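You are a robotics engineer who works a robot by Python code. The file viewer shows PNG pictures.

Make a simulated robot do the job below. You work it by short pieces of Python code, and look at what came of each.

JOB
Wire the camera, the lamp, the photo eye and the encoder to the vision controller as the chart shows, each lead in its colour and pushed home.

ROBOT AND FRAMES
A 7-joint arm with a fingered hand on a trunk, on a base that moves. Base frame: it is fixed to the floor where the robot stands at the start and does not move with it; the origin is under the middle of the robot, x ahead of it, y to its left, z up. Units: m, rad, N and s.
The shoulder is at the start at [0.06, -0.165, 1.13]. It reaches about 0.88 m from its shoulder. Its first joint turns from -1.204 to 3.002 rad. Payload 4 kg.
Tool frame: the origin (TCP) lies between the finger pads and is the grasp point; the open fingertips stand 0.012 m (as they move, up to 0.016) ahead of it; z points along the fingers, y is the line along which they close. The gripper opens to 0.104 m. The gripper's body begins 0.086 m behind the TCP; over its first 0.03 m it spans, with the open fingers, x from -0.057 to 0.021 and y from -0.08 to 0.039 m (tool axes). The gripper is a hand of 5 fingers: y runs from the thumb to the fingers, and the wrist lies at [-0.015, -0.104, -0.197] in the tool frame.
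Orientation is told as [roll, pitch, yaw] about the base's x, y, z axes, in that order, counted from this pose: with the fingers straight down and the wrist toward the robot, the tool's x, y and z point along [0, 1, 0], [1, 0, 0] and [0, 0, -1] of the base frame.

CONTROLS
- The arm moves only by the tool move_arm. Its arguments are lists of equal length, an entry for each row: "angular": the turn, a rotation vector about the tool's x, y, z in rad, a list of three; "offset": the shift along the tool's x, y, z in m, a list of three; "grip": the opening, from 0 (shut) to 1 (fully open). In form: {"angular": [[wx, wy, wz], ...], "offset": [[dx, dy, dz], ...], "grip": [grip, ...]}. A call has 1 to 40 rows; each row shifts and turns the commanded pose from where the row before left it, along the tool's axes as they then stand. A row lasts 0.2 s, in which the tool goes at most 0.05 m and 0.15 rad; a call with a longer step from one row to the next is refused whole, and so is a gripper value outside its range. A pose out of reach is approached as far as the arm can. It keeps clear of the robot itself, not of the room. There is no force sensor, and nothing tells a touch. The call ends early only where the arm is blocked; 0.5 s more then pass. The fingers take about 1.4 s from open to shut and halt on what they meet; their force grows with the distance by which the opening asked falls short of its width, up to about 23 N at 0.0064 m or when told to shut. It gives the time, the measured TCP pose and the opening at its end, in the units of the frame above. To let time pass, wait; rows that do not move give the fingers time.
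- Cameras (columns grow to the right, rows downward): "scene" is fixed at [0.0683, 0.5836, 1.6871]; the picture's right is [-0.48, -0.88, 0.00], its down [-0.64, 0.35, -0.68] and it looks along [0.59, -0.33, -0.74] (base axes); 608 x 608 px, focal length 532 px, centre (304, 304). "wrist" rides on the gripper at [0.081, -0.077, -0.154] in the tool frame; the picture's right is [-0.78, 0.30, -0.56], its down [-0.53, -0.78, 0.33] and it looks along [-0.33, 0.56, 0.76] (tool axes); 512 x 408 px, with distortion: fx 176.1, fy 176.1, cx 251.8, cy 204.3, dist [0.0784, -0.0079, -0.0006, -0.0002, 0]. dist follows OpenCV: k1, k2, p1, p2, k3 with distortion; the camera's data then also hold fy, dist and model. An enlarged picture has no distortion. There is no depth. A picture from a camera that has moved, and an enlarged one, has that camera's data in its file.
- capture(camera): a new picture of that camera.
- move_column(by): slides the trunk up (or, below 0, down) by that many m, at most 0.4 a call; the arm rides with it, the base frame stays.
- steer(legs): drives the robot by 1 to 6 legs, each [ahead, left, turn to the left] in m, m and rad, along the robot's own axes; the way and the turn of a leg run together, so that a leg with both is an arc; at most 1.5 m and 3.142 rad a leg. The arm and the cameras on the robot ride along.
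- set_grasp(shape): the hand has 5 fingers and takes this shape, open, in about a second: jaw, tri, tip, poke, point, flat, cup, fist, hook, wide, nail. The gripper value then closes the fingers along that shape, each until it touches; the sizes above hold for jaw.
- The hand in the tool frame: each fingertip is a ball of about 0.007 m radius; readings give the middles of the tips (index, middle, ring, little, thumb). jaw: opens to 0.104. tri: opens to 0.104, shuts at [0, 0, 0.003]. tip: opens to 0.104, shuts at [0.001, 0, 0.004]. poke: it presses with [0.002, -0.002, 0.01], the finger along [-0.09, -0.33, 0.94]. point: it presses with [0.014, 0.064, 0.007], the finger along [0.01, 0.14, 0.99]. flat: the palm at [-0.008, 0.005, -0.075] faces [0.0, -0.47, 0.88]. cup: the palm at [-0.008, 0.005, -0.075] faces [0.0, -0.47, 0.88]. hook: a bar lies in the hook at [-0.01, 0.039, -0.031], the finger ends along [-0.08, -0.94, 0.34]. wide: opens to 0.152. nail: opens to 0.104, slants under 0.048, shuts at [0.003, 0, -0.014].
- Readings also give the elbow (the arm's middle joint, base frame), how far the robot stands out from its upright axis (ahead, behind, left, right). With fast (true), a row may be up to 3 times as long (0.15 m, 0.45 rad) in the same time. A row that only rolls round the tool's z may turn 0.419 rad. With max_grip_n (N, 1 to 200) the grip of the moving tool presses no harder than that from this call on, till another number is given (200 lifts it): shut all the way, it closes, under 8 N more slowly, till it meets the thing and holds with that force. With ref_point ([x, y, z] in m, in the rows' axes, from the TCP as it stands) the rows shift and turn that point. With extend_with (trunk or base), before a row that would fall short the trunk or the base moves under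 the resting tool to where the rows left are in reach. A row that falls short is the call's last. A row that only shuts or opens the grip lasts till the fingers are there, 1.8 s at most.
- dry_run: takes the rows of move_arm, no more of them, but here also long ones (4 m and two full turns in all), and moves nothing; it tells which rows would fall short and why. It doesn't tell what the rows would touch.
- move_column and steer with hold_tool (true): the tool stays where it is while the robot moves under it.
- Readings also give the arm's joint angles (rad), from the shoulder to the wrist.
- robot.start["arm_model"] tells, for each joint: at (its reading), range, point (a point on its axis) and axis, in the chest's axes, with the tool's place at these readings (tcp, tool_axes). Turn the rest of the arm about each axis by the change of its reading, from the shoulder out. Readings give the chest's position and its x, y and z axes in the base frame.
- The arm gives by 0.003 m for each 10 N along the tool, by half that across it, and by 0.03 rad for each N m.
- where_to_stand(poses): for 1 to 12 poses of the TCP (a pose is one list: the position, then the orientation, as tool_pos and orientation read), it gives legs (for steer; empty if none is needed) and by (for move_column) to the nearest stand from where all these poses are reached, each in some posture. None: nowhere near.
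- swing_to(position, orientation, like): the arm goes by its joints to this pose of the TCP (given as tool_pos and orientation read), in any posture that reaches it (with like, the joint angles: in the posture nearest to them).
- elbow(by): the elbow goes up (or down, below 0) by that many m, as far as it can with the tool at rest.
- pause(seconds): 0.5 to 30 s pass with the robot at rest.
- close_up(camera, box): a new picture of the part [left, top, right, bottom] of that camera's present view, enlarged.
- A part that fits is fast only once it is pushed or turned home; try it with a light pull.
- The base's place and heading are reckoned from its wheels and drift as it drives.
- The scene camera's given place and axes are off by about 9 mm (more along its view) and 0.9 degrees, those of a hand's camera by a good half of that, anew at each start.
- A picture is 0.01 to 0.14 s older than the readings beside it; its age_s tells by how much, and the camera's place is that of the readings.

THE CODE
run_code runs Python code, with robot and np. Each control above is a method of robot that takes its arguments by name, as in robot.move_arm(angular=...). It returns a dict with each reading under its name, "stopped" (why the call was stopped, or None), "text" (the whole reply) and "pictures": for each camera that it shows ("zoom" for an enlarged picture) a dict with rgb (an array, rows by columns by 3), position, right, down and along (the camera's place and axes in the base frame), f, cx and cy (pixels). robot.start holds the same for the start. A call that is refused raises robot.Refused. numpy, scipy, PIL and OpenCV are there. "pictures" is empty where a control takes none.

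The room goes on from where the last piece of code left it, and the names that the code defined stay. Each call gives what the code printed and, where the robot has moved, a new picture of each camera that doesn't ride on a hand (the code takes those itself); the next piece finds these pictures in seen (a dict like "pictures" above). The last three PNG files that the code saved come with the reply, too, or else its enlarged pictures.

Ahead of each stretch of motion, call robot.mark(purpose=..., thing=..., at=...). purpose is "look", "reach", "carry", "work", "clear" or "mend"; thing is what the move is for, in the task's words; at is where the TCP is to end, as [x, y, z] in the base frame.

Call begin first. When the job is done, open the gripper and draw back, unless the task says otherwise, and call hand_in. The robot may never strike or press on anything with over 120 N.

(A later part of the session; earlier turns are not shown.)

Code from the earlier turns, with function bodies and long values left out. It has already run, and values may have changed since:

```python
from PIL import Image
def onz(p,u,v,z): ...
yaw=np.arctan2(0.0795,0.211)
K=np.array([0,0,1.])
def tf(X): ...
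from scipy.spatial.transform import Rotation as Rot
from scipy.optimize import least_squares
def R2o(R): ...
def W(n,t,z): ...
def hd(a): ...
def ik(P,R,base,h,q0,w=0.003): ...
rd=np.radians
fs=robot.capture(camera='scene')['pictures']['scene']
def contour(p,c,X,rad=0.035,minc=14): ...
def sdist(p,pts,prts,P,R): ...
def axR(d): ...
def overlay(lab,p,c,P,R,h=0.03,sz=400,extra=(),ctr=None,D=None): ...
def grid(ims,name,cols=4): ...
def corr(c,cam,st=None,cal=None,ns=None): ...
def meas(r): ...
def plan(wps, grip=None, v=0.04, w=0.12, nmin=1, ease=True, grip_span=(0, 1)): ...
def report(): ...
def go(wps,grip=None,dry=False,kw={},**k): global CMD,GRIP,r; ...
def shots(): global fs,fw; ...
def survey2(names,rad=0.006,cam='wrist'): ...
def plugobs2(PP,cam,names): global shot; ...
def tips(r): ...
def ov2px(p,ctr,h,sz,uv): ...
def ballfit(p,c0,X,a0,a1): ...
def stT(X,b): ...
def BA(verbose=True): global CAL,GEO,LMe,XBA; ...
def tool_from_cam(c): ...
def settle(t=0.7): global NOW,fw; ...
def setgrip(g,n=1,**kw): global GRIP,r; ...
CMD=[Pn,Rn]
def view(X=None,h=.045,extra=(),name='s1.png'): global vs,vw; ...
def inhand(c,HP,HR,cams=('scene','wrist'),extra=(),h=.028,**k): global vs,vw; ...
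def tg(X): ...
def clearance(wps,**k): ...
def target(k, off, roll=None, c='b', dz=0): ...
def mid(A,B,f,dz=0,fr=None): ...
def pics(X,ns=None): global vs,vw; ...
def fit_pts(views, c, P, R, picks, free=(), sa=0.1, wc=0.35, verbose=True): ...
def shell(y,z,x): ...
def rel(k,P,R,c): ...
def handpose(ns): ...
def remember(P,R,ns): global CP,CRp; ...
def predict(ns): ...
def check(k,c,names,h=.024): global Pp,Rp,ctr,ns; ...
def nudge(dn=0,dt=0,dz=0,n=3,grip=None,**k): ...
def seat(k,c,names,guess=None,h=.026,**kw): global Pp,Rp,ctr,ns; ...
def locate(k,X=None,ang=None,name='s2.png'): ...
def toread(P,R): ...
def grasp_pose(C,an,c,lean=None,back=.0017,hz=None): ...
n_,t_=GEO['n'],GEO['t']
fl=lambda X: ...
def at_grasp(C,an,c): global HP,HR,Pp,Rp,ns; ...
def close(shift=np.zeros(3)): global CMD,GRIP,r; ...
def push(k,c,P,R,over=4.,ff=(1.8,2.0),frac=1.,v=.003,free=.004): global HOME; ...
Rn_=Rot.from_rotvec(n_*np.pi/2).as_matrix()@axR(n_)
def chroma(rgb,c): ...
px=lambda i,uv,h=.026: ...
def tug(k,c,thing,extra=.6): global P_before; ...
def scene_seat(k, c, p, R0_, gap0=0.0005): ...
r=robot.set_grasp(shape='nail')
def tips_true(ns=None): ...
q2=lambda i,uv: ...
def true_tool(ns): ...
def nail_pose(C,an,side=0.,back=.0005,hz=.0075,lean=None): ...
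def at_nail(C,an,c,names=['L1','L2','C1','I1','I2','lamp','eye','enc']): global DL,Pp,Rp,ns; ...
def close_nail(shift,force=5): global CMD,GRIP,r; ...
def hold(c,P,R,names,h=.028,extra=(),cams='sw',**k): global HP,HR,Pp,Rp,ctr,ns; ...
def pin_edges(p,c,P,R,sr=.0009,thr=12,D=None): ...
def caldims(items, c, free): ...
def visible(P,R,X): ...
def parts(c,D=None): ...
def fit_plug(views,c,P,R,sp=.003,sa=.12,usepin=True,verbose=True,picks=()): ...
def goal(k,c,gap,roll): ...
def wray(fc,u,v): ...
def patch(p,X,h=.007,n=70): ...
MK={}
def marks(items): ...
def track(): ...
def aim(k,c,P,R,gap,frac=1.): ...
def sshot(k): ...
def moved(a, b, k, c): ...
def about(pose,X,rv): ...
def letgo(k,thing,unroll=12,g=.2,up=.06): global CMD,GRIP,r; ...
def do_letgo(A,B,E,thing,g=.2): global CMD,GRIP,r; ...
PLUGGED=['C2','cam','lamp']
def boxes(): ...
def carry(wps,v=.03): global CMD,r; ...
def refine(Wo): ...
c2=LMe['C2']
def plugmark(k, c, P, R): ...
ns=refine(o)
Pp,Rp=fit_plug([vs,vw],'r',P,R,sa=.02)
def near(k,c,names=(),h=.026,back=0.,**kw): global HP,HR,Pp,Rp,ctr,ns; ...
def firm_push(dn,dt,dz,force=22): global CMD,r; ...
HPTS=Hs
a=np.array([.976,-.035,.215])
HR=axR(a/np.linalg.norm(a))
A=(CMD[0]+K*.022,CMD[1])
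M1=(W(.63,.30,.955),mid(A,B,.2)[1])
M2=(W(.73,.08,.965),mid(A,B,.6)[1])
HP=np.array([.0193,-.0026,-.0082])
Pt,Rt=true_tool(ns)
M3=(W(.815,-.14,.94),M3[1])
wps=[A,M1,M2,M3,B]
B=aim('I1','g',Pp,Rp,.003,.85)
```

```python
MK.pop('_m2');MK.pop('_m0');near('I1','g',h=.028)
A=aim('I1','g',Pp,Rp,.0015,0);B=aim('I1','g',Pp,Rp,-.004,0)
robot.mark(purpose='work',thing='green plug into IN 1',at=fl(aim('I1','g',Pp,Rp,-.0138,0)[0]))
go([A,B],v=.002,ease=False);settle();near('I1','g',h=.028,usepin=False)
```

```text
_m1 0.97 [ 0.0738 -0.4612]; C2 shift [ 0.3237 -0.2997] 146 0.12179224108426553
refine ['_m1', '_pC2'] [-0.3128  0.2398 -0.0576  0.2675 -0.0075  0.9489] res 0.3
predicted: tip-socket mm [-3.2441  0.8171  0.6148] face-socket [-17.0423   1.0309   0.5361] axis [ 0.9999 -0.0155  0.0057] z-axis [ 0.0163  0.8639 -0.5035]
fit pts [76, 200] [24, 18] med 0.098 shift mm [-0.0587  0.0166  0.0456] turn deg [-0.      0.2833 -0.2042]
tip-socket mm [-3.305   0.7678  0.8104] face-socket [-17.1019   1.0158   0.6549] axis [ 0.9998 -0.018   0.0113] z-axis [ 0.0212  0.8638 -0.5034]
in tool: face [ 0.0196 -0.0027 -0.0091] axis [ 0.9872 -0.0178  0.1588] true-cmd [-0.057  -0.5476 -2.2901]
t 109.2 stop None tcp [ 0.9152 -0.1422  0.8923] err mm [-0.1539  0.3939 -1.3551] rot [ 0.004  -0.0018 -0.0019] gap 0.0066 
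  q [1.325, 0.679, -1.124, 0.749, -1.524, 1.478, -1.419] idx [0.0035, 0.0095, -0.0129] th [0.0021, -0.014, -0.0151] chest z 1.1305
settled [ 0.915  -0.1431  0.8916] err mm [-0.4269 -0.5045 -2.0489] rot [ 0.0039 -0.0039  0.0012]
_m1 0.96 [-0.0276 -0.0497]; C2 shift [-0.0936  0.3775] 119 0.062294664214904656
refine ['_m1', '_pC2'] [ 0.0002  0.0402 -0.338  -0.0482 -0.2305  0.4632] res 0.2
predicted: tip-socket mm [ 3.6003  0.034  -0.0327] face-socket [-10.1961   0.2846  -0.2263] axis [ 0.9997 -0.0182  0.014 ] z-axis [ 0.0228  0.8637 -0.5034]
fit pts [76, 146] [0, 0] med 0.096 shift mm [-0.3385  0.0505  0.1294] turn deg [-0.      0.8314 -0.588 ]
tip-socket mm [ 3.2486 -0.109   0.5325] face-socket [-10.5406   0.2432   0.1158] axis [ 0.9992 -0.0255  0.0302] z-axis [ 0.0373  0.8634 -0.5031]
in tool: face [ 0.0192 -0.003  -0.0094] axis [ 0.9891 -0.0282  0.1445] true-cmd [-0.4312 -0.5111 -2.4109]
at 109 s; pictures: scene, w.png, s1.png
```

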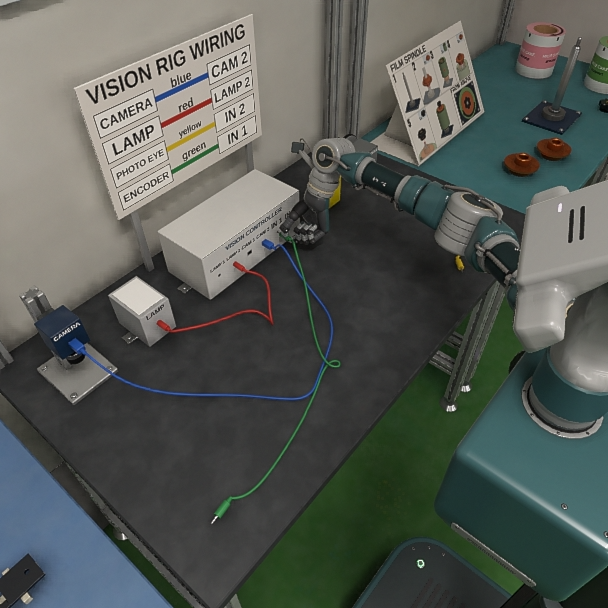

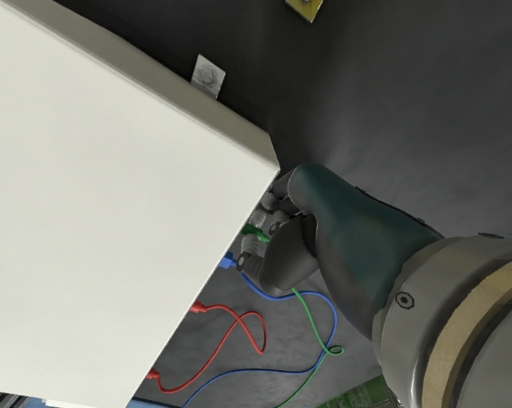

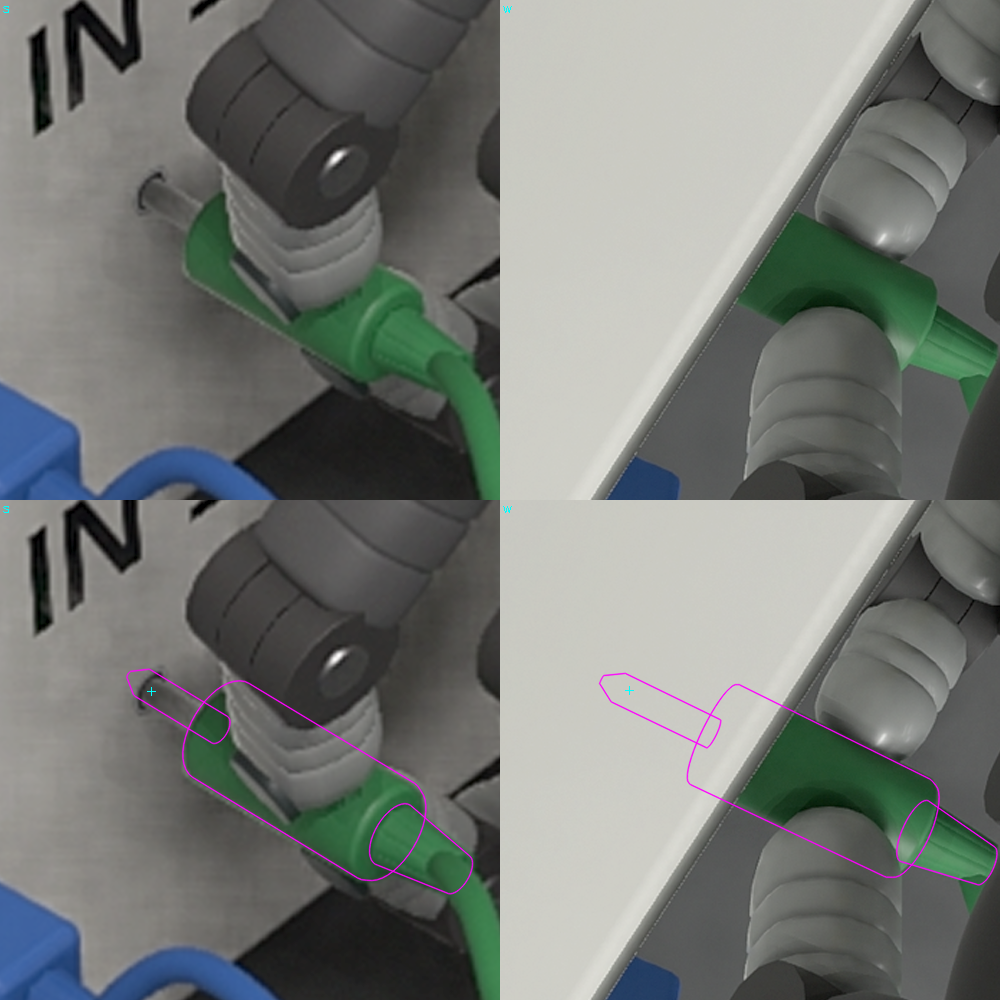

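```python
firm_push(15,-0.6,1.0);near('I1','g',usepin=False,h=.03,back=.002)
```

```text
t 111.1 stop None tcp [ 0.9254 -0.1441  0.893 ] err mm [-4.9814 -1.1358 -1.6551] rot [0.0041 0.0012 0.0003] gap 0.0056 
  q [1.36, 0.602, -1.131, 0.592, -1.532, 1.491, -1.492] idx [0.0035, 0.0095, -0.0129] th [-0.0002, -0.011, -0.0161] chest z 1.1294
settled [ 0.9249 -0.1453  0.8914] err mm [-5.4882 -2.3065 -3.2492] rot [ 0.0027 -0.0015 -0.0007]
_m1 0.93 [-0.7311 -1.0238]; C2 shift [-0.3738 -1.3482] 23 0.026385114269487055
refine ['_m1', '_pC2'] [ 0.1403  0.9952  0.3058  0.7604 -0.0928  0.1292] res 0.3
predicted: tip-socket mm [13.6998 -1.5275  0.987 ] face-socket [-0.0895 -1.1457  0.6005] axis [ 0.9992 -0.0277  0.028 ] z-axis [ 0.038   0.8632 -0.5035]
fit pts [75, 65] [0, 0] med 0.064 shift mm [-1.1713 -0.5699 -0.729 ] turn deg [-0.     -3.0073 -0.9291]
tip-socket mm [10.5291 -0.6386 -0.0779] face-socket [-3.2646 -0.9951 -0.2924] axis [0.9995 0.0258 0.0155] z-axis [-0.0145  0.8632 -0.5047]
in tool: face [ 0.016  -0.0022 -0.0094] axis [ 0.9796 -0.044   0.1962] true-cmd [-4.9663 -1.3298 -2.8916]
at 111 s; pictures: scene, w.png, s1.png
```

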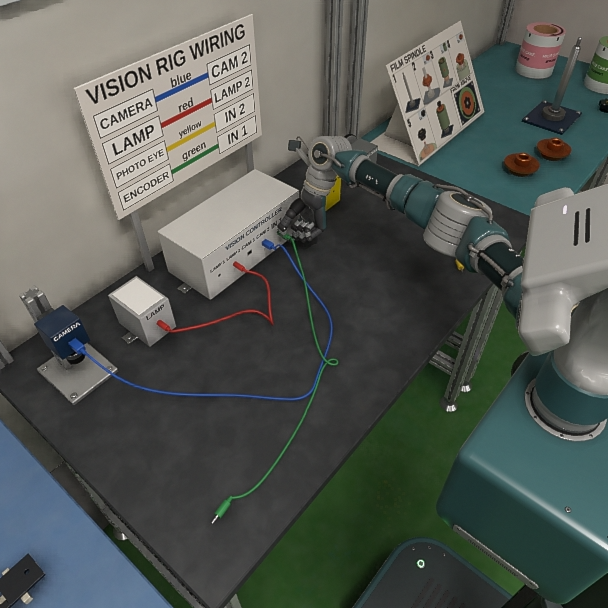

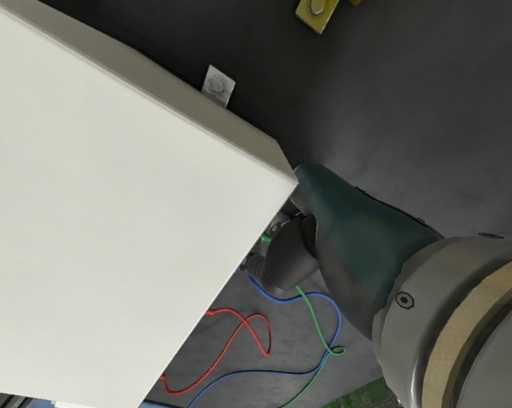

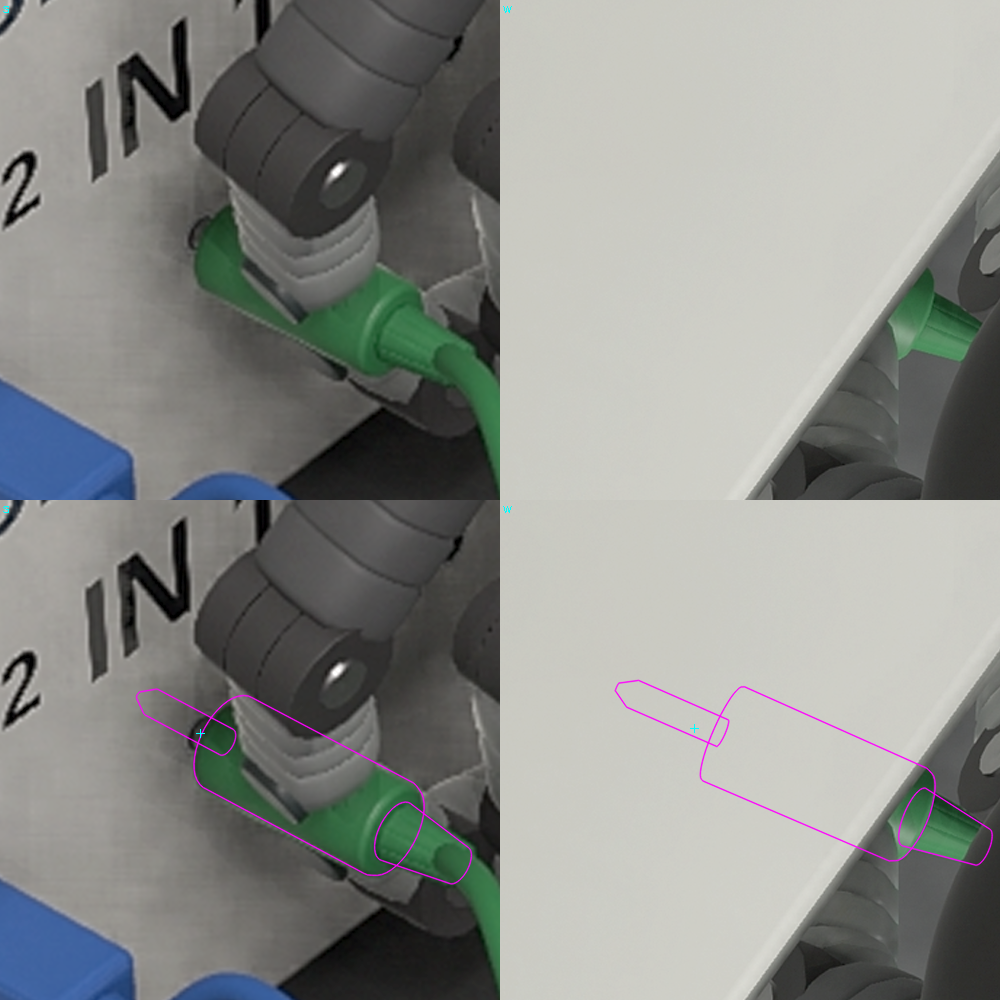

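```python
EXTRA=[]
nudge(3.2,1.8,.8);near('I1','g',usepin=False,h=.03,back=0.)
```

```text
t 111.9 stop None tcp [ 0.9297 -0.1428  0.8937] err mm [-3.8925 -1.5959 -1.7551] rot [ 0.0031  0.0017 -0.0058] gap 0.0056 
  q [1.37, 0.583, -1.133, 0.557, -1.538, 1.492, -1.504] idx [0.0035, 0.0095, -0.0129] th [-0.0002, -0.011, -0.0161] chest z 1.1291
settled [ 0.9297 -0.1438  0.8915] err mm [-3.8567 -2.6135 -3.9503] rot [ 0.0007  0.0023 -0.0042]
_m1 0.92 [-0.2179 -0.2771]; refine ['_m1'] [ 0.0594  0.2711  0.0296  0.2448 -0.0596  0.0359] res 0.1
predicted: tip-socket mm [14.9908  0.0388 -0.3835] face-socket [ 1.1951 -0.2681 -0.5418] axis [0.9997 0.0222 0.0115] z-axis [-0.0134  0.862  -0.5066]
fit pts [73, 24] [0, 0] med 0.073 shift mm [-0.7794 -0.6721  0.1267] turn deg [0.0001 0.6523 1.4625]
tip-socket mm [14.2099 -1.2349 -0.6945] face-socket [ 0.4101 -1.2279 -0.6287] axis [ 1.     -0.0005 -0.0048] z-axis [-0.002   0.8622 -0.5066]
in tool: face [ 0.0154 -0.0016 -0.0103] axis [ 0.9826 -0.0186  0.185 ] true-cmd [-3.6879 -2.3514 -3.9067]
at 112 s; pictures: scene, w.png, s1.png
```

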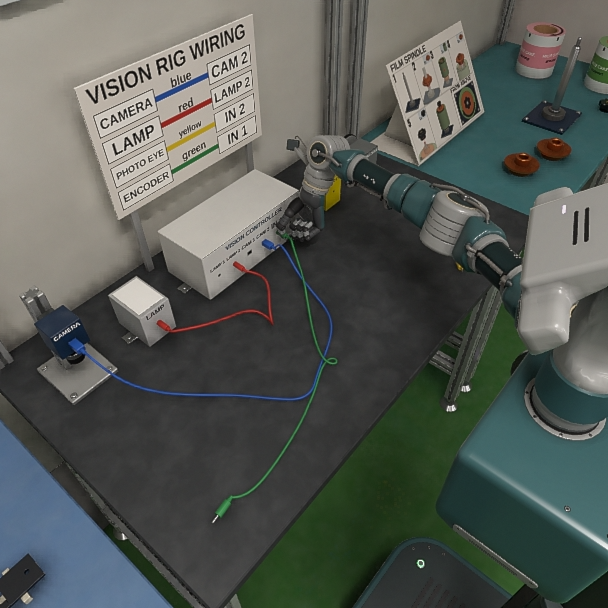

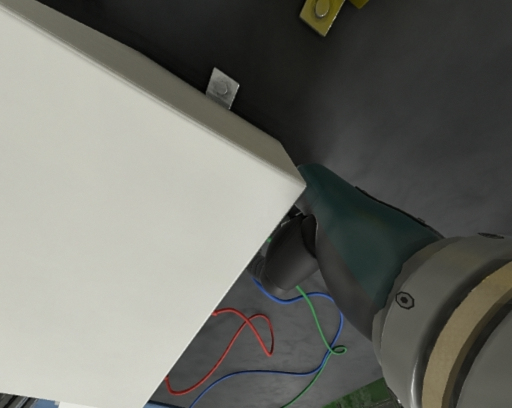

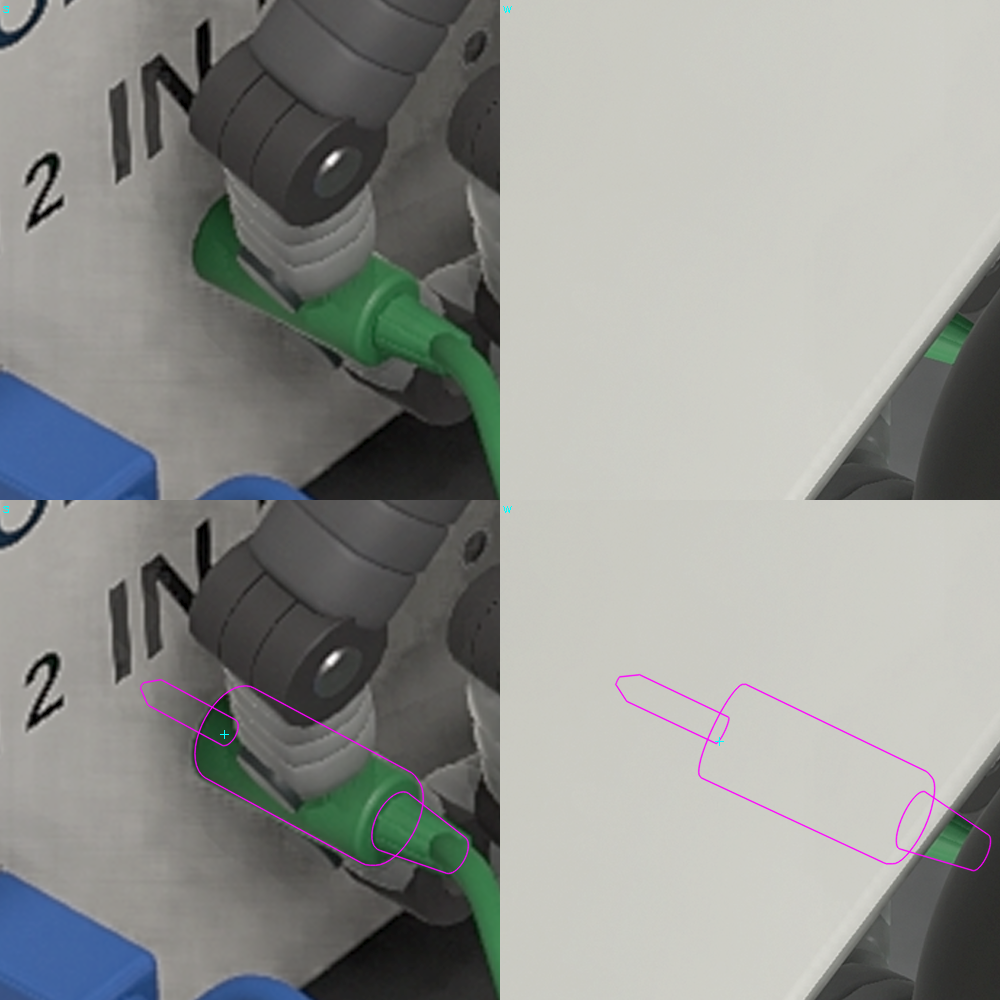

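```python
def front_gap(k,c,p):
    # gap of the body's front face, from the outline near it; the pin keeps the face on the socket's axis
    pts,sc_=contour(p,c,LMe[k]-n_*.013,.03);prt=parts(c)[:2];R0_=axR(n_) if c!='b' else Rn_
    def un(x): R=Rot.from_rotvec(K*x[1]*.02-t_*x[2]*.02).as_matrix()@R0_;return LMe[k]+n_*.007+R[:,0]*(-.007-x[0]*1e-3),R
    x=np.zeros(3)
    for lim,fs_ in((.002,.5),(.0008,.2),(.0005,.12)):
        sel=pts[np.abs(sdist(p,pts,prt,*un(x)))/sc_<lim]
        o=least_squares(lambda x:np.r_[sdist(p,sel,prt,*un(x))/sc_*1e3,x[0]*.02,np.repeat(x[1:]*.07,9)],x,loss='cauchy',f_scale=fs_);x=o.x
    print(k,'gap mm %.2f yaw %.3f pitch %.3f'%(x[0],x[1]*.02,x[2]*.02),'n',len(sel));return un(x)
def compare(k,c,a,b,labs=('before','after')):
    moved(a,b,k,c);front_gap(k,c,a);front_gap(k,c,b);X=LMe[k]-n_*.013
    grid([overlay(l,v_,cc,LMe[k],axR(n_),h=.024,sz=400,ctr=X) for l,v_,cc in((labs[0],a,None),(labs[1],b,None),('flush',b,c))],'s1.png',3)
a=sshot('I1');nudge(2.2,.2,0,n=2);b=sshot('I1');compare('I1','g',a,b)
for k in('lamp','L2'): front_gap(k,'r',sshot(k))
```

```text
t 112.6 stop None tcp [ 0.9301 -0.1434  0.8922] err mm [-5.7041 -2.5073 -3.2551] rot [ 0.0031  0.0017 -0.0058] gap 0.0057 
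  q [1.375, 0.572, -1.134, 0.532, -1.538, 1.492, -1.515] idx [0.0035, 0.0095, -0.0129] th [0.001, -0.0109, -0.0157] chest z 1.1291
settled [ 0.9305 -0.1442  0.8908] err mm [-5.2742 -3.2619 -4.6196] rot [ 0.0001  0.0004 -0.004 ]
plug moved in by 0.35 mm, sideways -0.10 (misfit 0.20)
I1 gap mm 0.65 yaw 0.012 pitch -0.016 n 83
I1 gap mm 0.55 yaw 0.008 pitch -0.016 n 84
lamp gap mm 0.60 yaw -0.009 pitch -0.059 n 121
L2 gap mm 0.23 yaw -0.024 pitch 0.011 n 112
at 113 s; pictures: scene, s1.png, w.png
```

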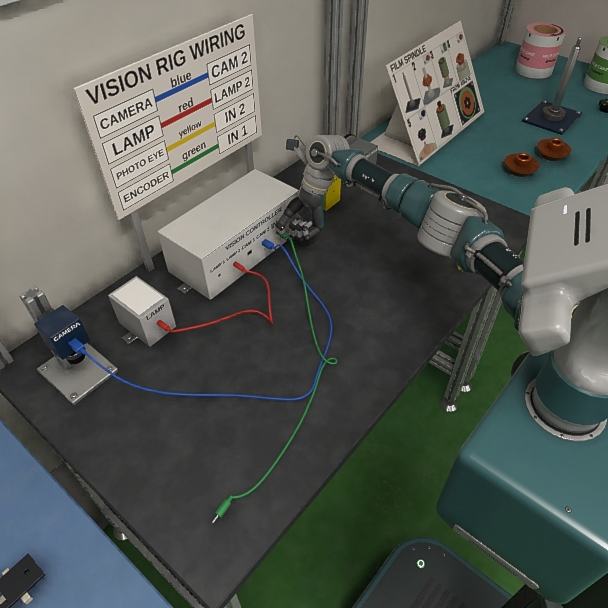

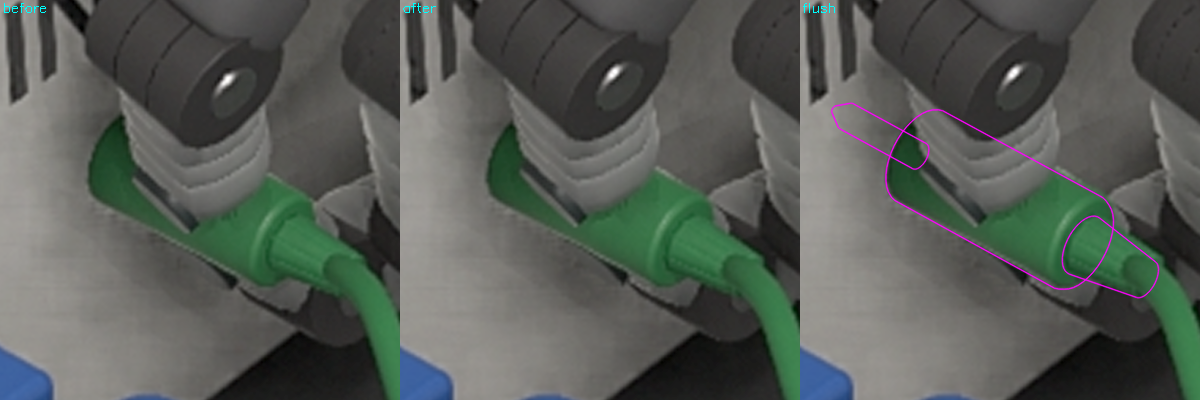

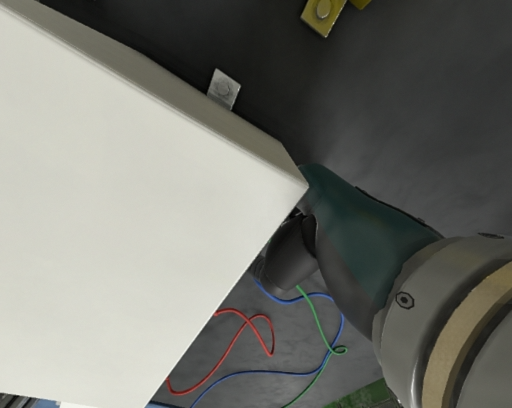

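```python
robot.mark(purpose='work',thing='light pull on the green plug in IN 1',at=fl(CMD[0]-n_*.0098))
a=b;nudge(-9.8,-1.6,-1.6);b=sshot('I1');near('I1','g',usepin=False,back=-.003);compare('I1','g',a,b,('pushed','pulled'))
```

```text
t 113.7 stop None tcp [ 0.9288 -0.1423  0.8936] err mm [ 2.7859  0.3604 -0.2551] rot [0.0021 0.0017 0.0042] gap 0.0057 
  q [1.36, 0.616, -1.131, 0.623, -1.532, 1.491, -1.478] idx [0.0043, 0.009, -0.0126] th [0.0026, -0.0114, -0.0164] chest z 1.1314
settled [ 0.9284 -0.1433  0.8915] err mm [ 2.3836 -0.6707 -2.3151] rot [ 0.0018 -0.0009  0.0047]
_m1 0.91 [-0.6976 -0.7041]; refine ['_m1'] [ 0.2527  0.7512  0.083   0.562  -0.2408  0.0754] res 0.2
predicted: tip-socket mm [13.3386 -0.1412 -0.5138] face-socket [-0.4609 -0.2578 -0.4965] axis [ 1.      0.0084 -0.0013] z-axis [-0.0079  0.8628 -0.5056]
fit pts [70, 27] [0, 0] med 0.072 shift mm [-2.5728  0.5336  0.436 ] turn deg [0.     2.3695 1.0341]
tip-socket mm [13.7567 -0.7776  0.066 ] face-socket [-0.034  -0.2759  0.0097] axis [ 0.9993 -0.0364  0.0041] z-axis [ 0.0334  0.8622 -0.5055]
in tool: face [ 0.0159 -0.0021 -0.0105] axis [ 0.9896 -0.0009  0.1441] true-cmd [ 2.9407  0.0052 -2.2095]
plug moved in by 0.70 mm, sideways -1.00 (misfit 0.27)
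I1 gap mm 0.55 yaw 0.008 pitch -0.016 n 84
I1 gap mm 0.30 yaw -0.021 pitch -0.001 n 78
at 114 s; pictures: scene, w.png, s1.png
```

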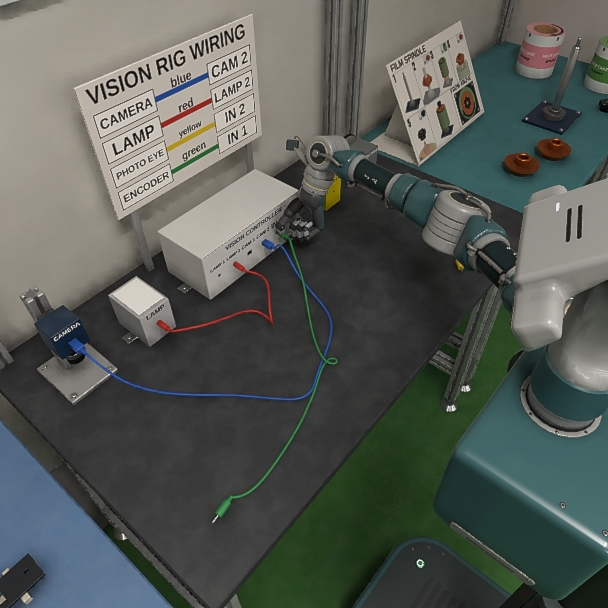

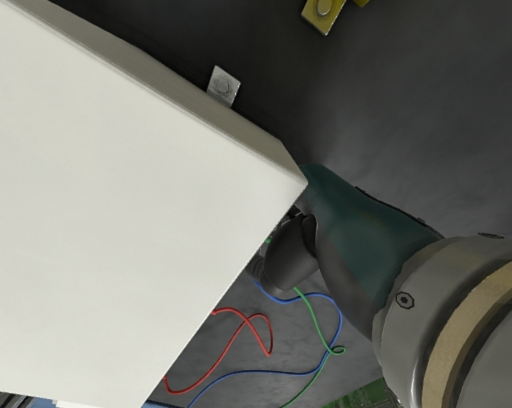

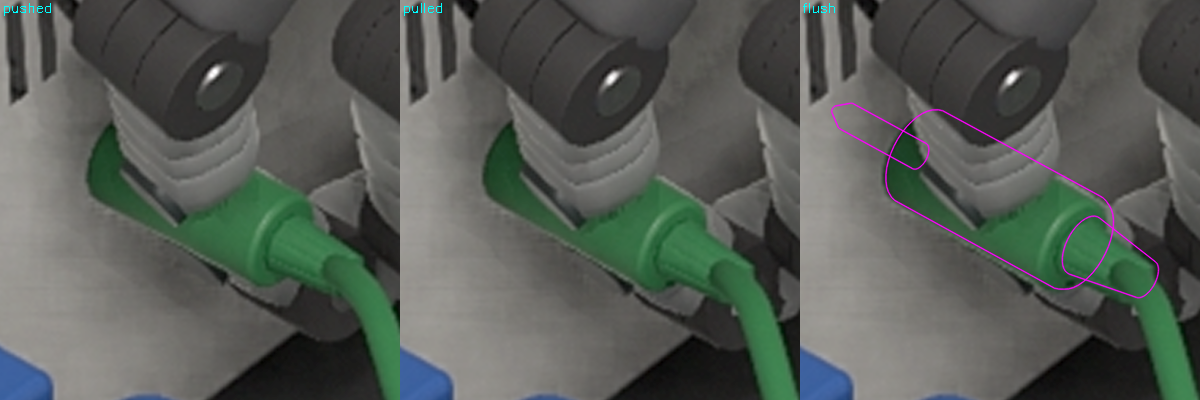

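```python
shots();X=onz(corr(fs,'scene'),221,510,GEO['zt']+.006);C,an=locate('g1',X,90);C=C+hd(an)*.0006
HPk,HRk=HP.copy(),HR.copy()
HP=np.array([.0193,-.0026,-.0082]);a=np.array([.98,-.03,.2]);HR=axR(a/np.linalg.norm(a))
ps={'enc':target('enc',-.006,rd(55),'g'),'eye':target('eye',-.006,rd(55),'y'),'I2':target('I2',-.006,rd(58),'y'),'y2':nail_pose(LMe['y2'],135),'y1':nail_pose(LMe['y1'],135)}
HP,HR=HPk,HRk
qn=np.array(r['joint angles'])
for bn,bt,bh,h in [(0.22,-0.15,0,1.13),(0.22,-0.25,0,1.13),(0.22,-0.32,0,1.13),(0.22,-0.38,0,1.13),(0.22,-0.25,-.3,1.13),(0.22,-0.32,0,1.22)]:
    B_=W(bn,bt,0);base=(B_[0],B_[1],yaw+bh);print('base',bn,bt,bh,h)
    for k,(P,R) in ps.items():
        q,e,el=ik(P,R,base,h,qn); print(' ',k,np.round(q,2),round(e,4),np.round(el,2))
print(robot.where_to_stand(poses=[fl(P)+fl(R2o(R)) for P,R in ps.values()])['text'])
for uv in[(450,408),(466,390),(540,222),(222,606)]: print(uv,tf(onz(corr(fs,'scene'),*uv,0 if uv[1] in(408,390) else .85)))
```

```text
g1 [0.5886 0.3602 0.8562] 98.66381295072117 0.15367144931896656
base 0.22 -0.15 0 1.13
  enc [ 1.47  0.51 -1.33  0.13 -1.44  1.45 -1.82] 0.0124 [ 0.36 -0.31  1.11]
  eye [ 1.46  0.6  -1.5   0.79 -1.36  1.33 -1.27] 0.0 [ 0.35 -0.34  1.1 ]
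  I2 [ 1.46  0.42 -1.51  0.94 -1.41  1.24 -0.95] 0.0 [ 0.37 -0.28  1.1 ]
  y2 [-0.46  2.31 -0.41  2.23 -2.44 -0.33 -2.19] 0.0 [ 0.17 -0.42  1.32]
  y1 [ 2.21  1.51 -2.57  2.3  -1.75  0.67 -3.  ] 0.0303 [ 0.09 -0.5   1.14]
base 0.22 -0.25 0 1.13
  enc [ 1.46  0.6  -1.49  0.6  -1.33  1.38 -1.46] 0.0 [ 0.35 -0.34  1.1 ]
  eye [ 1.47  0.5  -1.52  0.91 -1.41  1.27 -1.05] 0.0 [ 0.36 -0.31  1.1 ]
  I2 [ 1.47  0.22 -1.52  0.85 -1.45  1.21 -0.83] 0.0 [ 0.39 -0.22  1.1 ]
  y2 [ 0.9   1.47 -1.26  2.39 -1.78  0.71 -2.98] 0.0001 [ 0.1 -0.5  1.1]
  y1 [ 1.15  1.33 -1.48  2.33 -1.85  0.74 -2.85] 0.0001 [ 0.15 -0.49  1.09]
base 0.22 -0.32 0 1.13
  enc [ 1.46  0.59 -1.5   0.79 -1.37  1.32 -1.26] 0.0 [ 0.35 -0.34  1.1 ]
  eye [ 1.47  0.39 -1.53  0.91 -1.45  1.25 -0.93] 0.0 [ 0.38 -0.27  1.1 ]
  I2 [ 1.47  0.03 -1.52  0.68 -1.46  1.2  -0.8 ] 0.0 [ 0.4  -0.15  1.1 ]
  y2 [ 1.16  1.25 -1.53  2.44 -2.07  0.79 -2.58] 0.0001 [ 0.17 -0.48  1.08]
  y1 [ 1.26  1.11 -1.6   2.36 -2.09  0.81 -2.5 ] 0.0 [ 0.22 -0.46  1.08]
base 0.22 -0.38 0 1.13
  enc [ 1.47  0.53 -1.51  0.87 -1.4   1.29 -1.12] 0.0 [ 0.36 -0.32  1.1 ]
  eye [ 1.48  0.27 -1.53  0.86 -1.47  1.24 -0.85] 0.0 [ 0.39 -0.23  1.1 ]
  I2 [ 1.47 -0.2  -1.49  0.39 -1.47  1.21 -0.87] 0.0003 [ 0.39 -0.08  1.1 ]
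  y2 [ 1.18  1.02 -1.55  2.44 -2.24  0.92 -2.33] 0.0001 [ 0.24 -0.44  1.06]
  y1 [ 1.27  0.89 -1.6   2.33 -2.22  0.91 -2.28] 0.0001 [ 0.28 -0.42  1.06]
base 0.22 -0.25 -0.3 1.13
  enc [ 1.48  0.04 -1.37  0.13 -1.45  1.37 -1.65] 0.0182 [ 0.4  -0.16  1.1 ]
  eye [ 1.48 -0.13 -1.46  0.27 -1.42  1.35 -1.36] 0.0007 [ 0.39 -0.1   1.1 ]
  I2 [ 1.48 -0.4  -1.51  0.19 -1.37  1.26 -1.18] 0.0064 [ 0.36 -0.01  1.1 ]
  y2 [ 1.32  1.05 -1.63  2.24 -1.74  0.77 -2.99] 0.0001 [ 0.24 -0.45  1.08]
  y1 [ 1.4   0.91 -1.71  2.17 -1.77  0.74 -2.89] 0.0001 [ 0.28 -0.42  1.09]
base 0.22 -0.32 0 1.22
  enc [ 1.3   0.52 -1.43  0.66 -1.42  1.22 -1.36] 0.0 [ 0.35 -0.31  1.14]
  eye [ 1.31  0.33 -1.48  0.8  -1.52  1.15 -1.01] 0.0 [ 0.38 -0.26  1.14]
  I2 [ 1.32 -0.04 -1.49  0.52 -1.53  1.1  -0.92] 0.0001 [ 0.39 -0.13  1.14]
  y2 [ 0.95  1.17 -1.6   2.29 -2.35  0.64 -2.54] 0.0 [ 0.18 -0.47  1.13]
  y1 [ 1.04  1.05 -1.64  2.22 -2.33  0.68 -2.49] 0.0 [ 0.22 -0.45  1.12]
legs: [[0.3, -0.15, 0.0]]
by: 0.0
(450, 408) [ 0.5568 -0.5946  0.    ]
(466, 390) [ 0.5511 -0.701   0.    ]
(540, 222) [ 0.5141 -0.639   0.85  ]
(222, 606) [0.4914 0.455  0.85  ]
at 114 s; pictures: scene, w.png, s2.png
```

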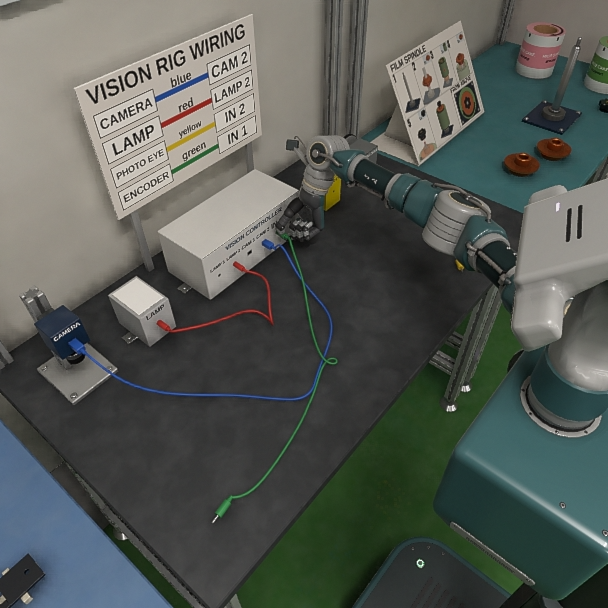

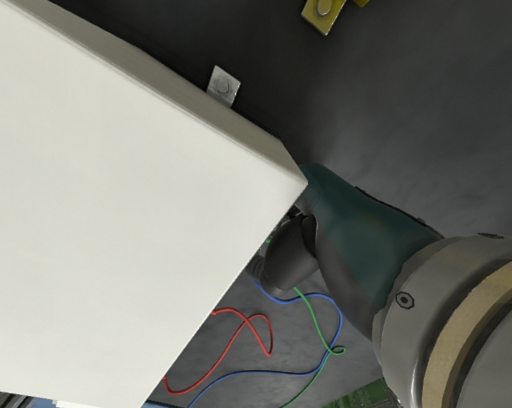

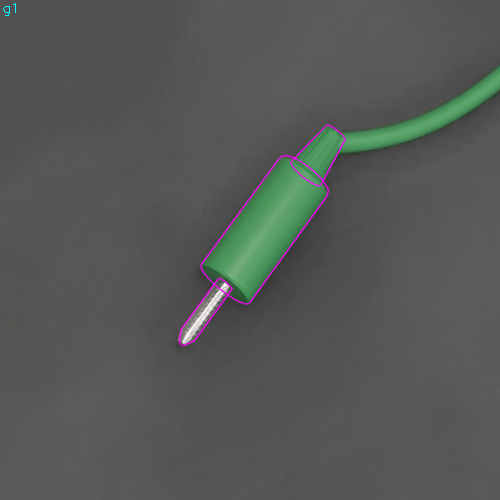

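```python
print('sign',[tf(onz(corr(fs,'scene'),*uv,.85)) for uv in[(417,166),(484,129),(370,145)]])
OFFS=W(-.0008,.0007,-.0003)
A,B,E=letgo('I1','',unroll=8,up=.07);B=(B[0]-n_*.002,B[1])
G=nail_pose(C,an,back=.003);H=(G[0]+K*.045,G[1]);wps=[mid(E,H,.5,.04,.55),H,(G[0]+K*.008,G[1]),G]
Hs=HPTS.copy();HPTS[[0,3,4],1]+=[.009,.008,.008];HPTS[[1,2],1]-=.009
clearance([A,B,E]+wps);HPTS=Hs;go([A,B,E]+wps,dry=True)
```

```text
sign [array([ 0.8803, -0.6554,  0.85  ]), array([ 0.8334, -0.9552,  0.85  ]), array([ 1.0458, -0.661 ,  0.85  ])]
{'ctrl': (0.0057, 0, 13), 'table': (-0.0007, 23, 1), 'plugC2': (0.024, 0, 1)}
24 rows every row is in reach
fingertips at the last pose, as now bent (base frame): [[0.433, 0.546, 0.855], [0.433, 0.523, 0.898], [0.44, 0.506, 0.902], [0.446, 0.495, 0.904], [0.416, 0.534, 0.858]]
at 114 s; pictures: scene
```

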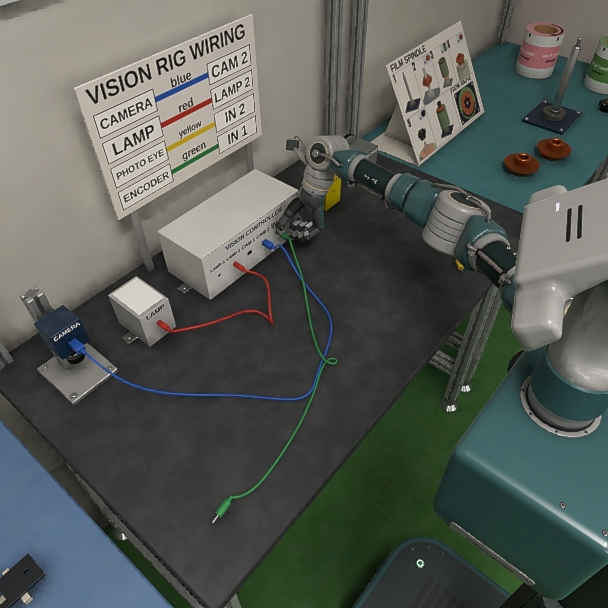

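```python
do_letgo(A,B,E,'green plug in IN 1',g=.205);PLUGGED.append('I1')
robot.mark(purpose='reach',thing='green lead, plug for the encoder',at=fl(G[0]))
go(wps,v=.035);settle();at_nail(C,an,'g',['L1','C1','I2'])
p=sshot('I1');X=LMe['I1']-n_*.015;front_gap('I1','g',p)
Image.fromarray(overlay('I1',p,'g',LMe['I1'],axR(n_),h=.026,sz=500,ctr=X)).save('s2.png')
```

```text
t 116.7 stop None tcp [ 0.8869 -0.1663  0.9763] err mm [-0.5091 -0.9721 -2.6179] rot [ 0.0056 -0.0006  0.0033] gap 0.0208 
  q [1.468, 0.799, -1.166, 0.977, -1.59, 1.632, -1.274] idx [0.0032, 0.0176, -0.013] th [0.0032, -0.0189, -0.0155] chest z 1.1295
t 121.7 stop None tcp [0.5897 0.3567 0.8436] err mm [-0.7025 -0.3445  0.5381] rot [ 0.0002 -0.001   0.0045] gap 0.0209 
  q [1.323, -0.031, -1.695, 1.932, -2.515, 1.566, -1.237] idx [0.003, 0.0184, -0.0141] th [0.0032, -0.0189, -0.0155] chest z 1.1315
settled [0.5895 0.3573 0.8437] err mm [-0.9044  0.2407  0.5895] rot [ 0.0019 -0.0015  0.0055]
refine ['L1'] [-0.0245 -0.146   0.1199 -0.1844 -0.3033 -0.4099] res 0.0
true-cmd [-0.9575  0.031   0.7384] tips z [0.0082 0.0095] pinch - plug (along, left, up) mm [-3.6616  0.2867  2.4172]
I1 gap mm 0.11 yaw -0.026 pitch -0.003 n 108
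at 122 s; pictures: scene, s1.png, w.png, s2.png
```

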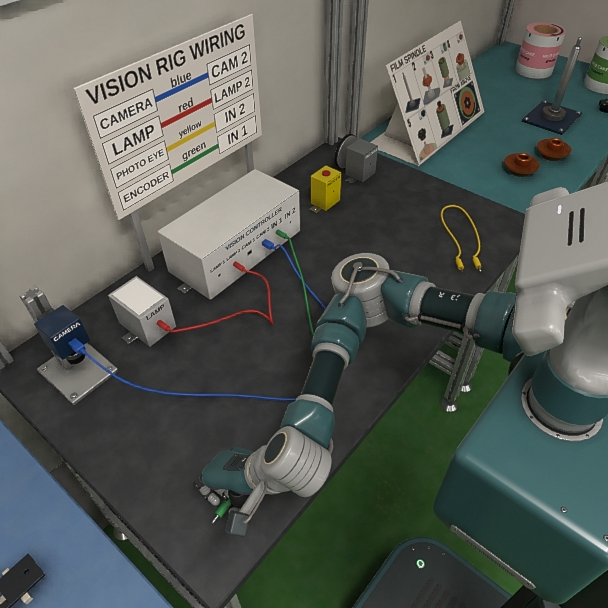

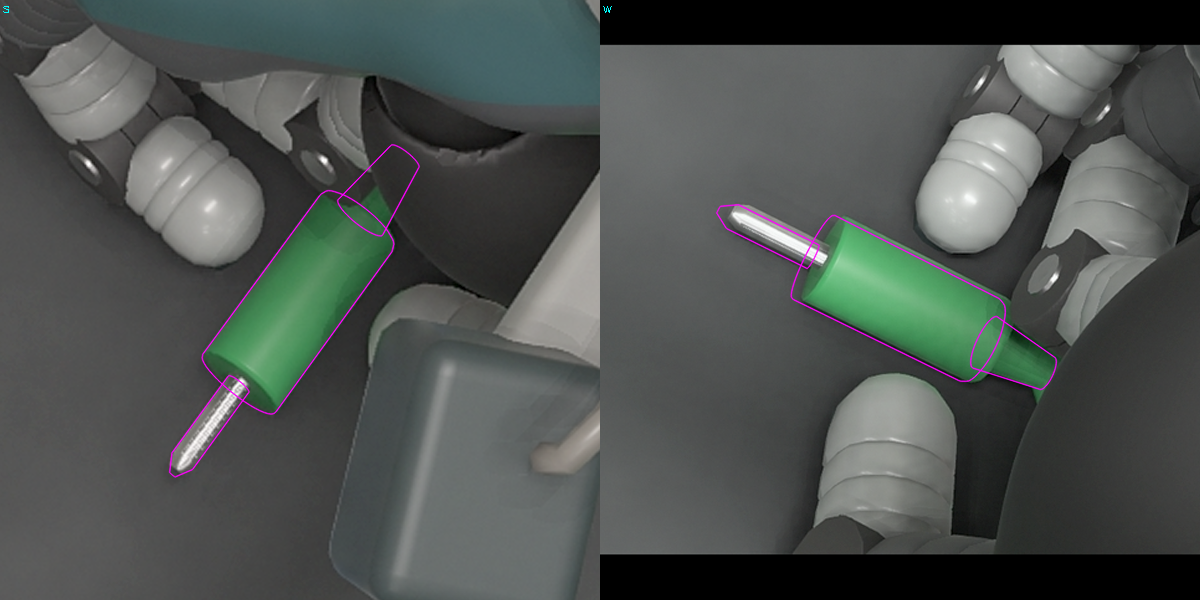

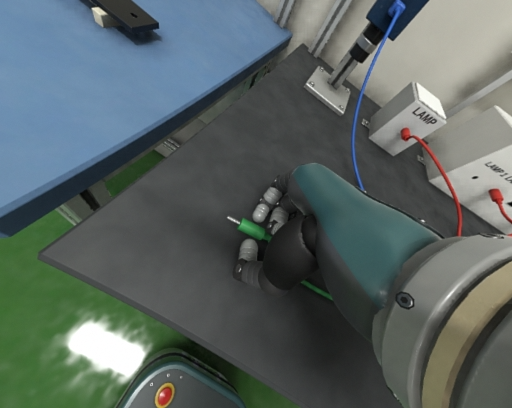

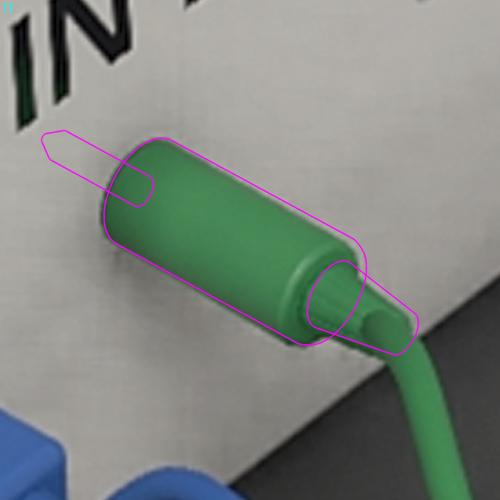

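```python
close_nail(-K*.0009)
HP=np.array([.0186,-.0026,-.0082]);a=np.array([.98,-.02,.2]);HR=axR(a/np.linalg.norm(a));ns=np.zeros(6);Pt,Rt=true_tool(ns);remember(Pt+Rt@HP,Rt@HR,ns)
Bt=target('enc',.0138+.030,rd(38),'g');A=(CMD[0]+K*.022,CMD[1]);M1=(W(.625,.23,.935),mid(A,Bt,.4)[1])
robot.mark(purpose='carry',thing='green lead to the encoder',at=fl(target('enc',0,rd(38),'g')[0]))
carry([A,M1])
hold('g',None,None,['L1','C1','I2','eye','enc'],sa=.05,cams='w')
```

```text
t 122.6 stop None tcp [0.5899 0.3571 0.8434] err mm [-0.5262  0.1234  1.2381] rot [ 0.0002 -0.001   0.0045] gap 0.0104 
  q [1.323, -0.033, -1.695, 1.93, -2.515, 1.564, -1.239] idx [0.0037, 0.0101, -0.0128] th [0.0028, -0.0142, -0.0148] chest z 1.1315
settled [0.5897 0.3578 0.8435] err mm [-0.7082  0.7367  1.3377] rot [ 0.0023 -0.0011  0.0055]
t 125.7 stop None tcp [0.6238 0.2285 0.9344] err mm [-1.1652 -1.4769 -0.6   ] rot [-0.0011 -0.0032  0.0049] gap 0.0076 
  q [1.48, 0.304, -1.473, 2.164, -2.105, 1.752, -0.714] idx [0.0033, 0.0102, -0.0129] th [0.0031, -0.0131, -0.0153] chest z 1.1317
settled [0.6241 0.2285 0.9349] err mm [-0.9344 -1.4635 -0.1195] rot [-0.0008 -0.0047  0.0065]
refine ['L1', 'C1', 'I2', 'eye'] [-0.4224  1.1613  0.0041 -0.8866 -0.206  -0.0058] res 0.4
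fit pts [215] [64] med 0.063 shift mm [-0.0453 -1.645  -1.5949] turn deg [0.0004 1.7788 0.8578]
in tool: face [ 0.0168 -0.0013 -0.0078] axis [ 0.9855 -0.0051  0.1694] centre [ 0.0039 -0.0012 -0.01  ] true-cmd [-0.9428 -0.3962 -0.0841]
at 126 s; pictures: scene, sheet.png, w.png, s1.png
```

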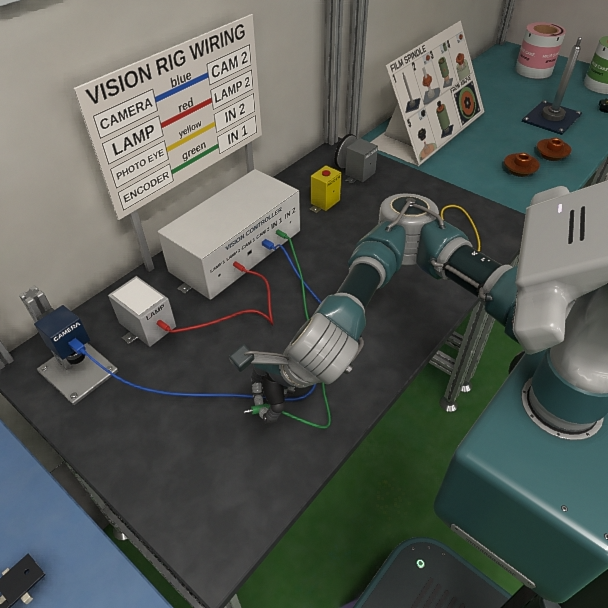

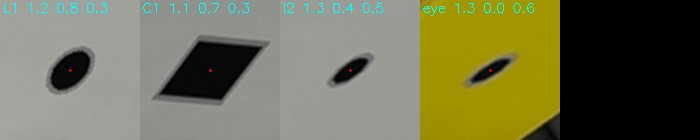

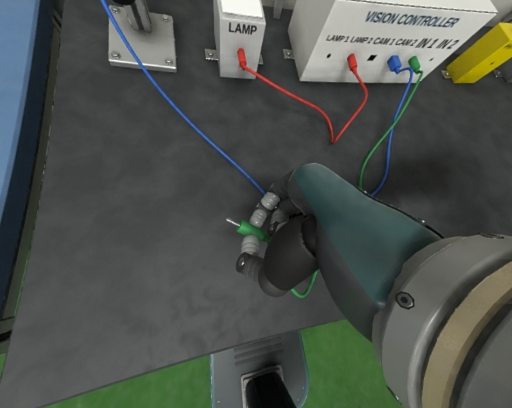

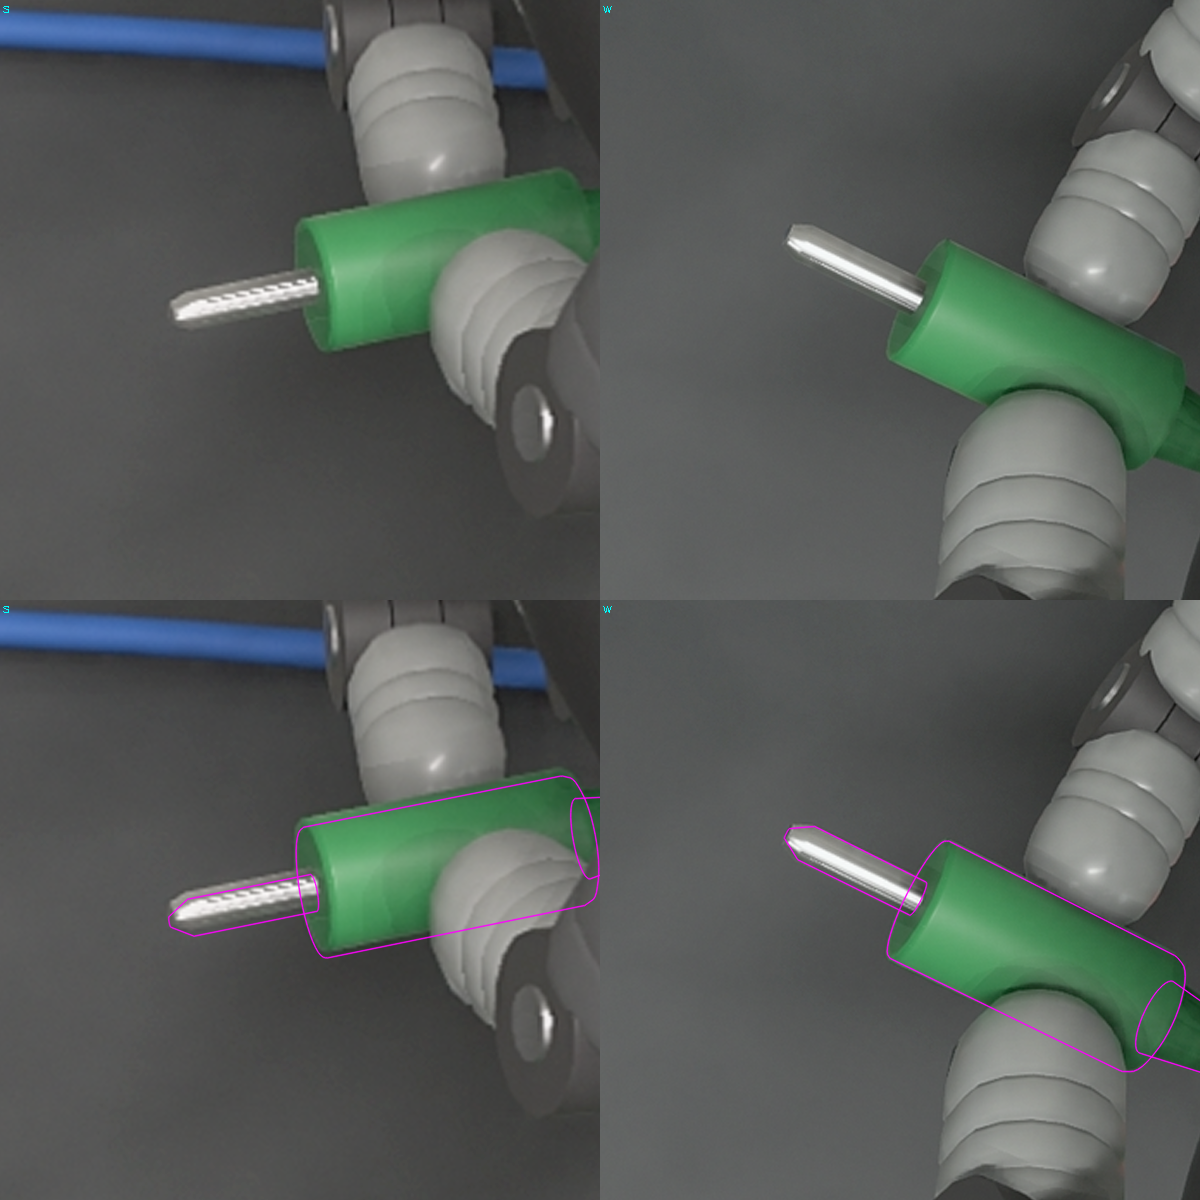

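```python
b0=r['robot x, y, heading'];OFF1=true_tool(ns)[0]-CMD[0]
r=robot.steer(legs=[[0.012,-0.45,0.]]);print(r['text']);b1=r['robot x, y, heading']
stand=2;CAL['st'][2]=np.zeros(3)
Rb=Rot.from_rotvec([0,0,b1[2]-b0[2]]).as_matrix();CMD=[Rb@(CMD[0]-[b0[0],b0[1],0])+[b1[0],b1[1],0],Rb@CMD[1]]
settle();Wo=survey2(['L1','C1','I2','eye','enc'],0.012);print(list(Wo));shots()
```

```text
time: 128.9
tool_pos: [0.673, 0.0204, 0.9347]
orientation: [0.341, 0.251, -0.134]
finger_gap: 0.0076
shape: nail
fingertips: [[0.0033, 0.0102, -0.0129], [-0.0078, -0.0044, -0.0543], [-0.0244, -0.0061, -0.0606], [-0.0362, -0.0066, -0.0666], [0.0031, -0.0131, -0.0153]]
joint angles: [1.478, 0.302, -1.475, 2.161, -2.107, 1.752, -0.714]
elbow: [0.7807, -0.3186, 1.1006]
trunk travel left (down, up): [-0.626, 0.284]
robot x, y, heading: [0.3259, -0.2211, 0.37]
stands out: [0.463, 0.24, 0.24, 0.311]
chest position: [0.3305, -0.2239, 1.1321]
chest axes: [[0.9348, 0.355, -0.0026], [-0.355, 0.9349, 0.0006], [0.0027, 0.0003, 1.0]]
settled [ 0.6366 -0.2209  0.9338] err mm [  0.2437 -12.4303  -1.1971] rot [-0.0013 -0.0048  0.0028]
['L1', 'C1', 'I2', 'eye', 'enc']
at 129 s; pictures: scene, sheet.png, w.png
```

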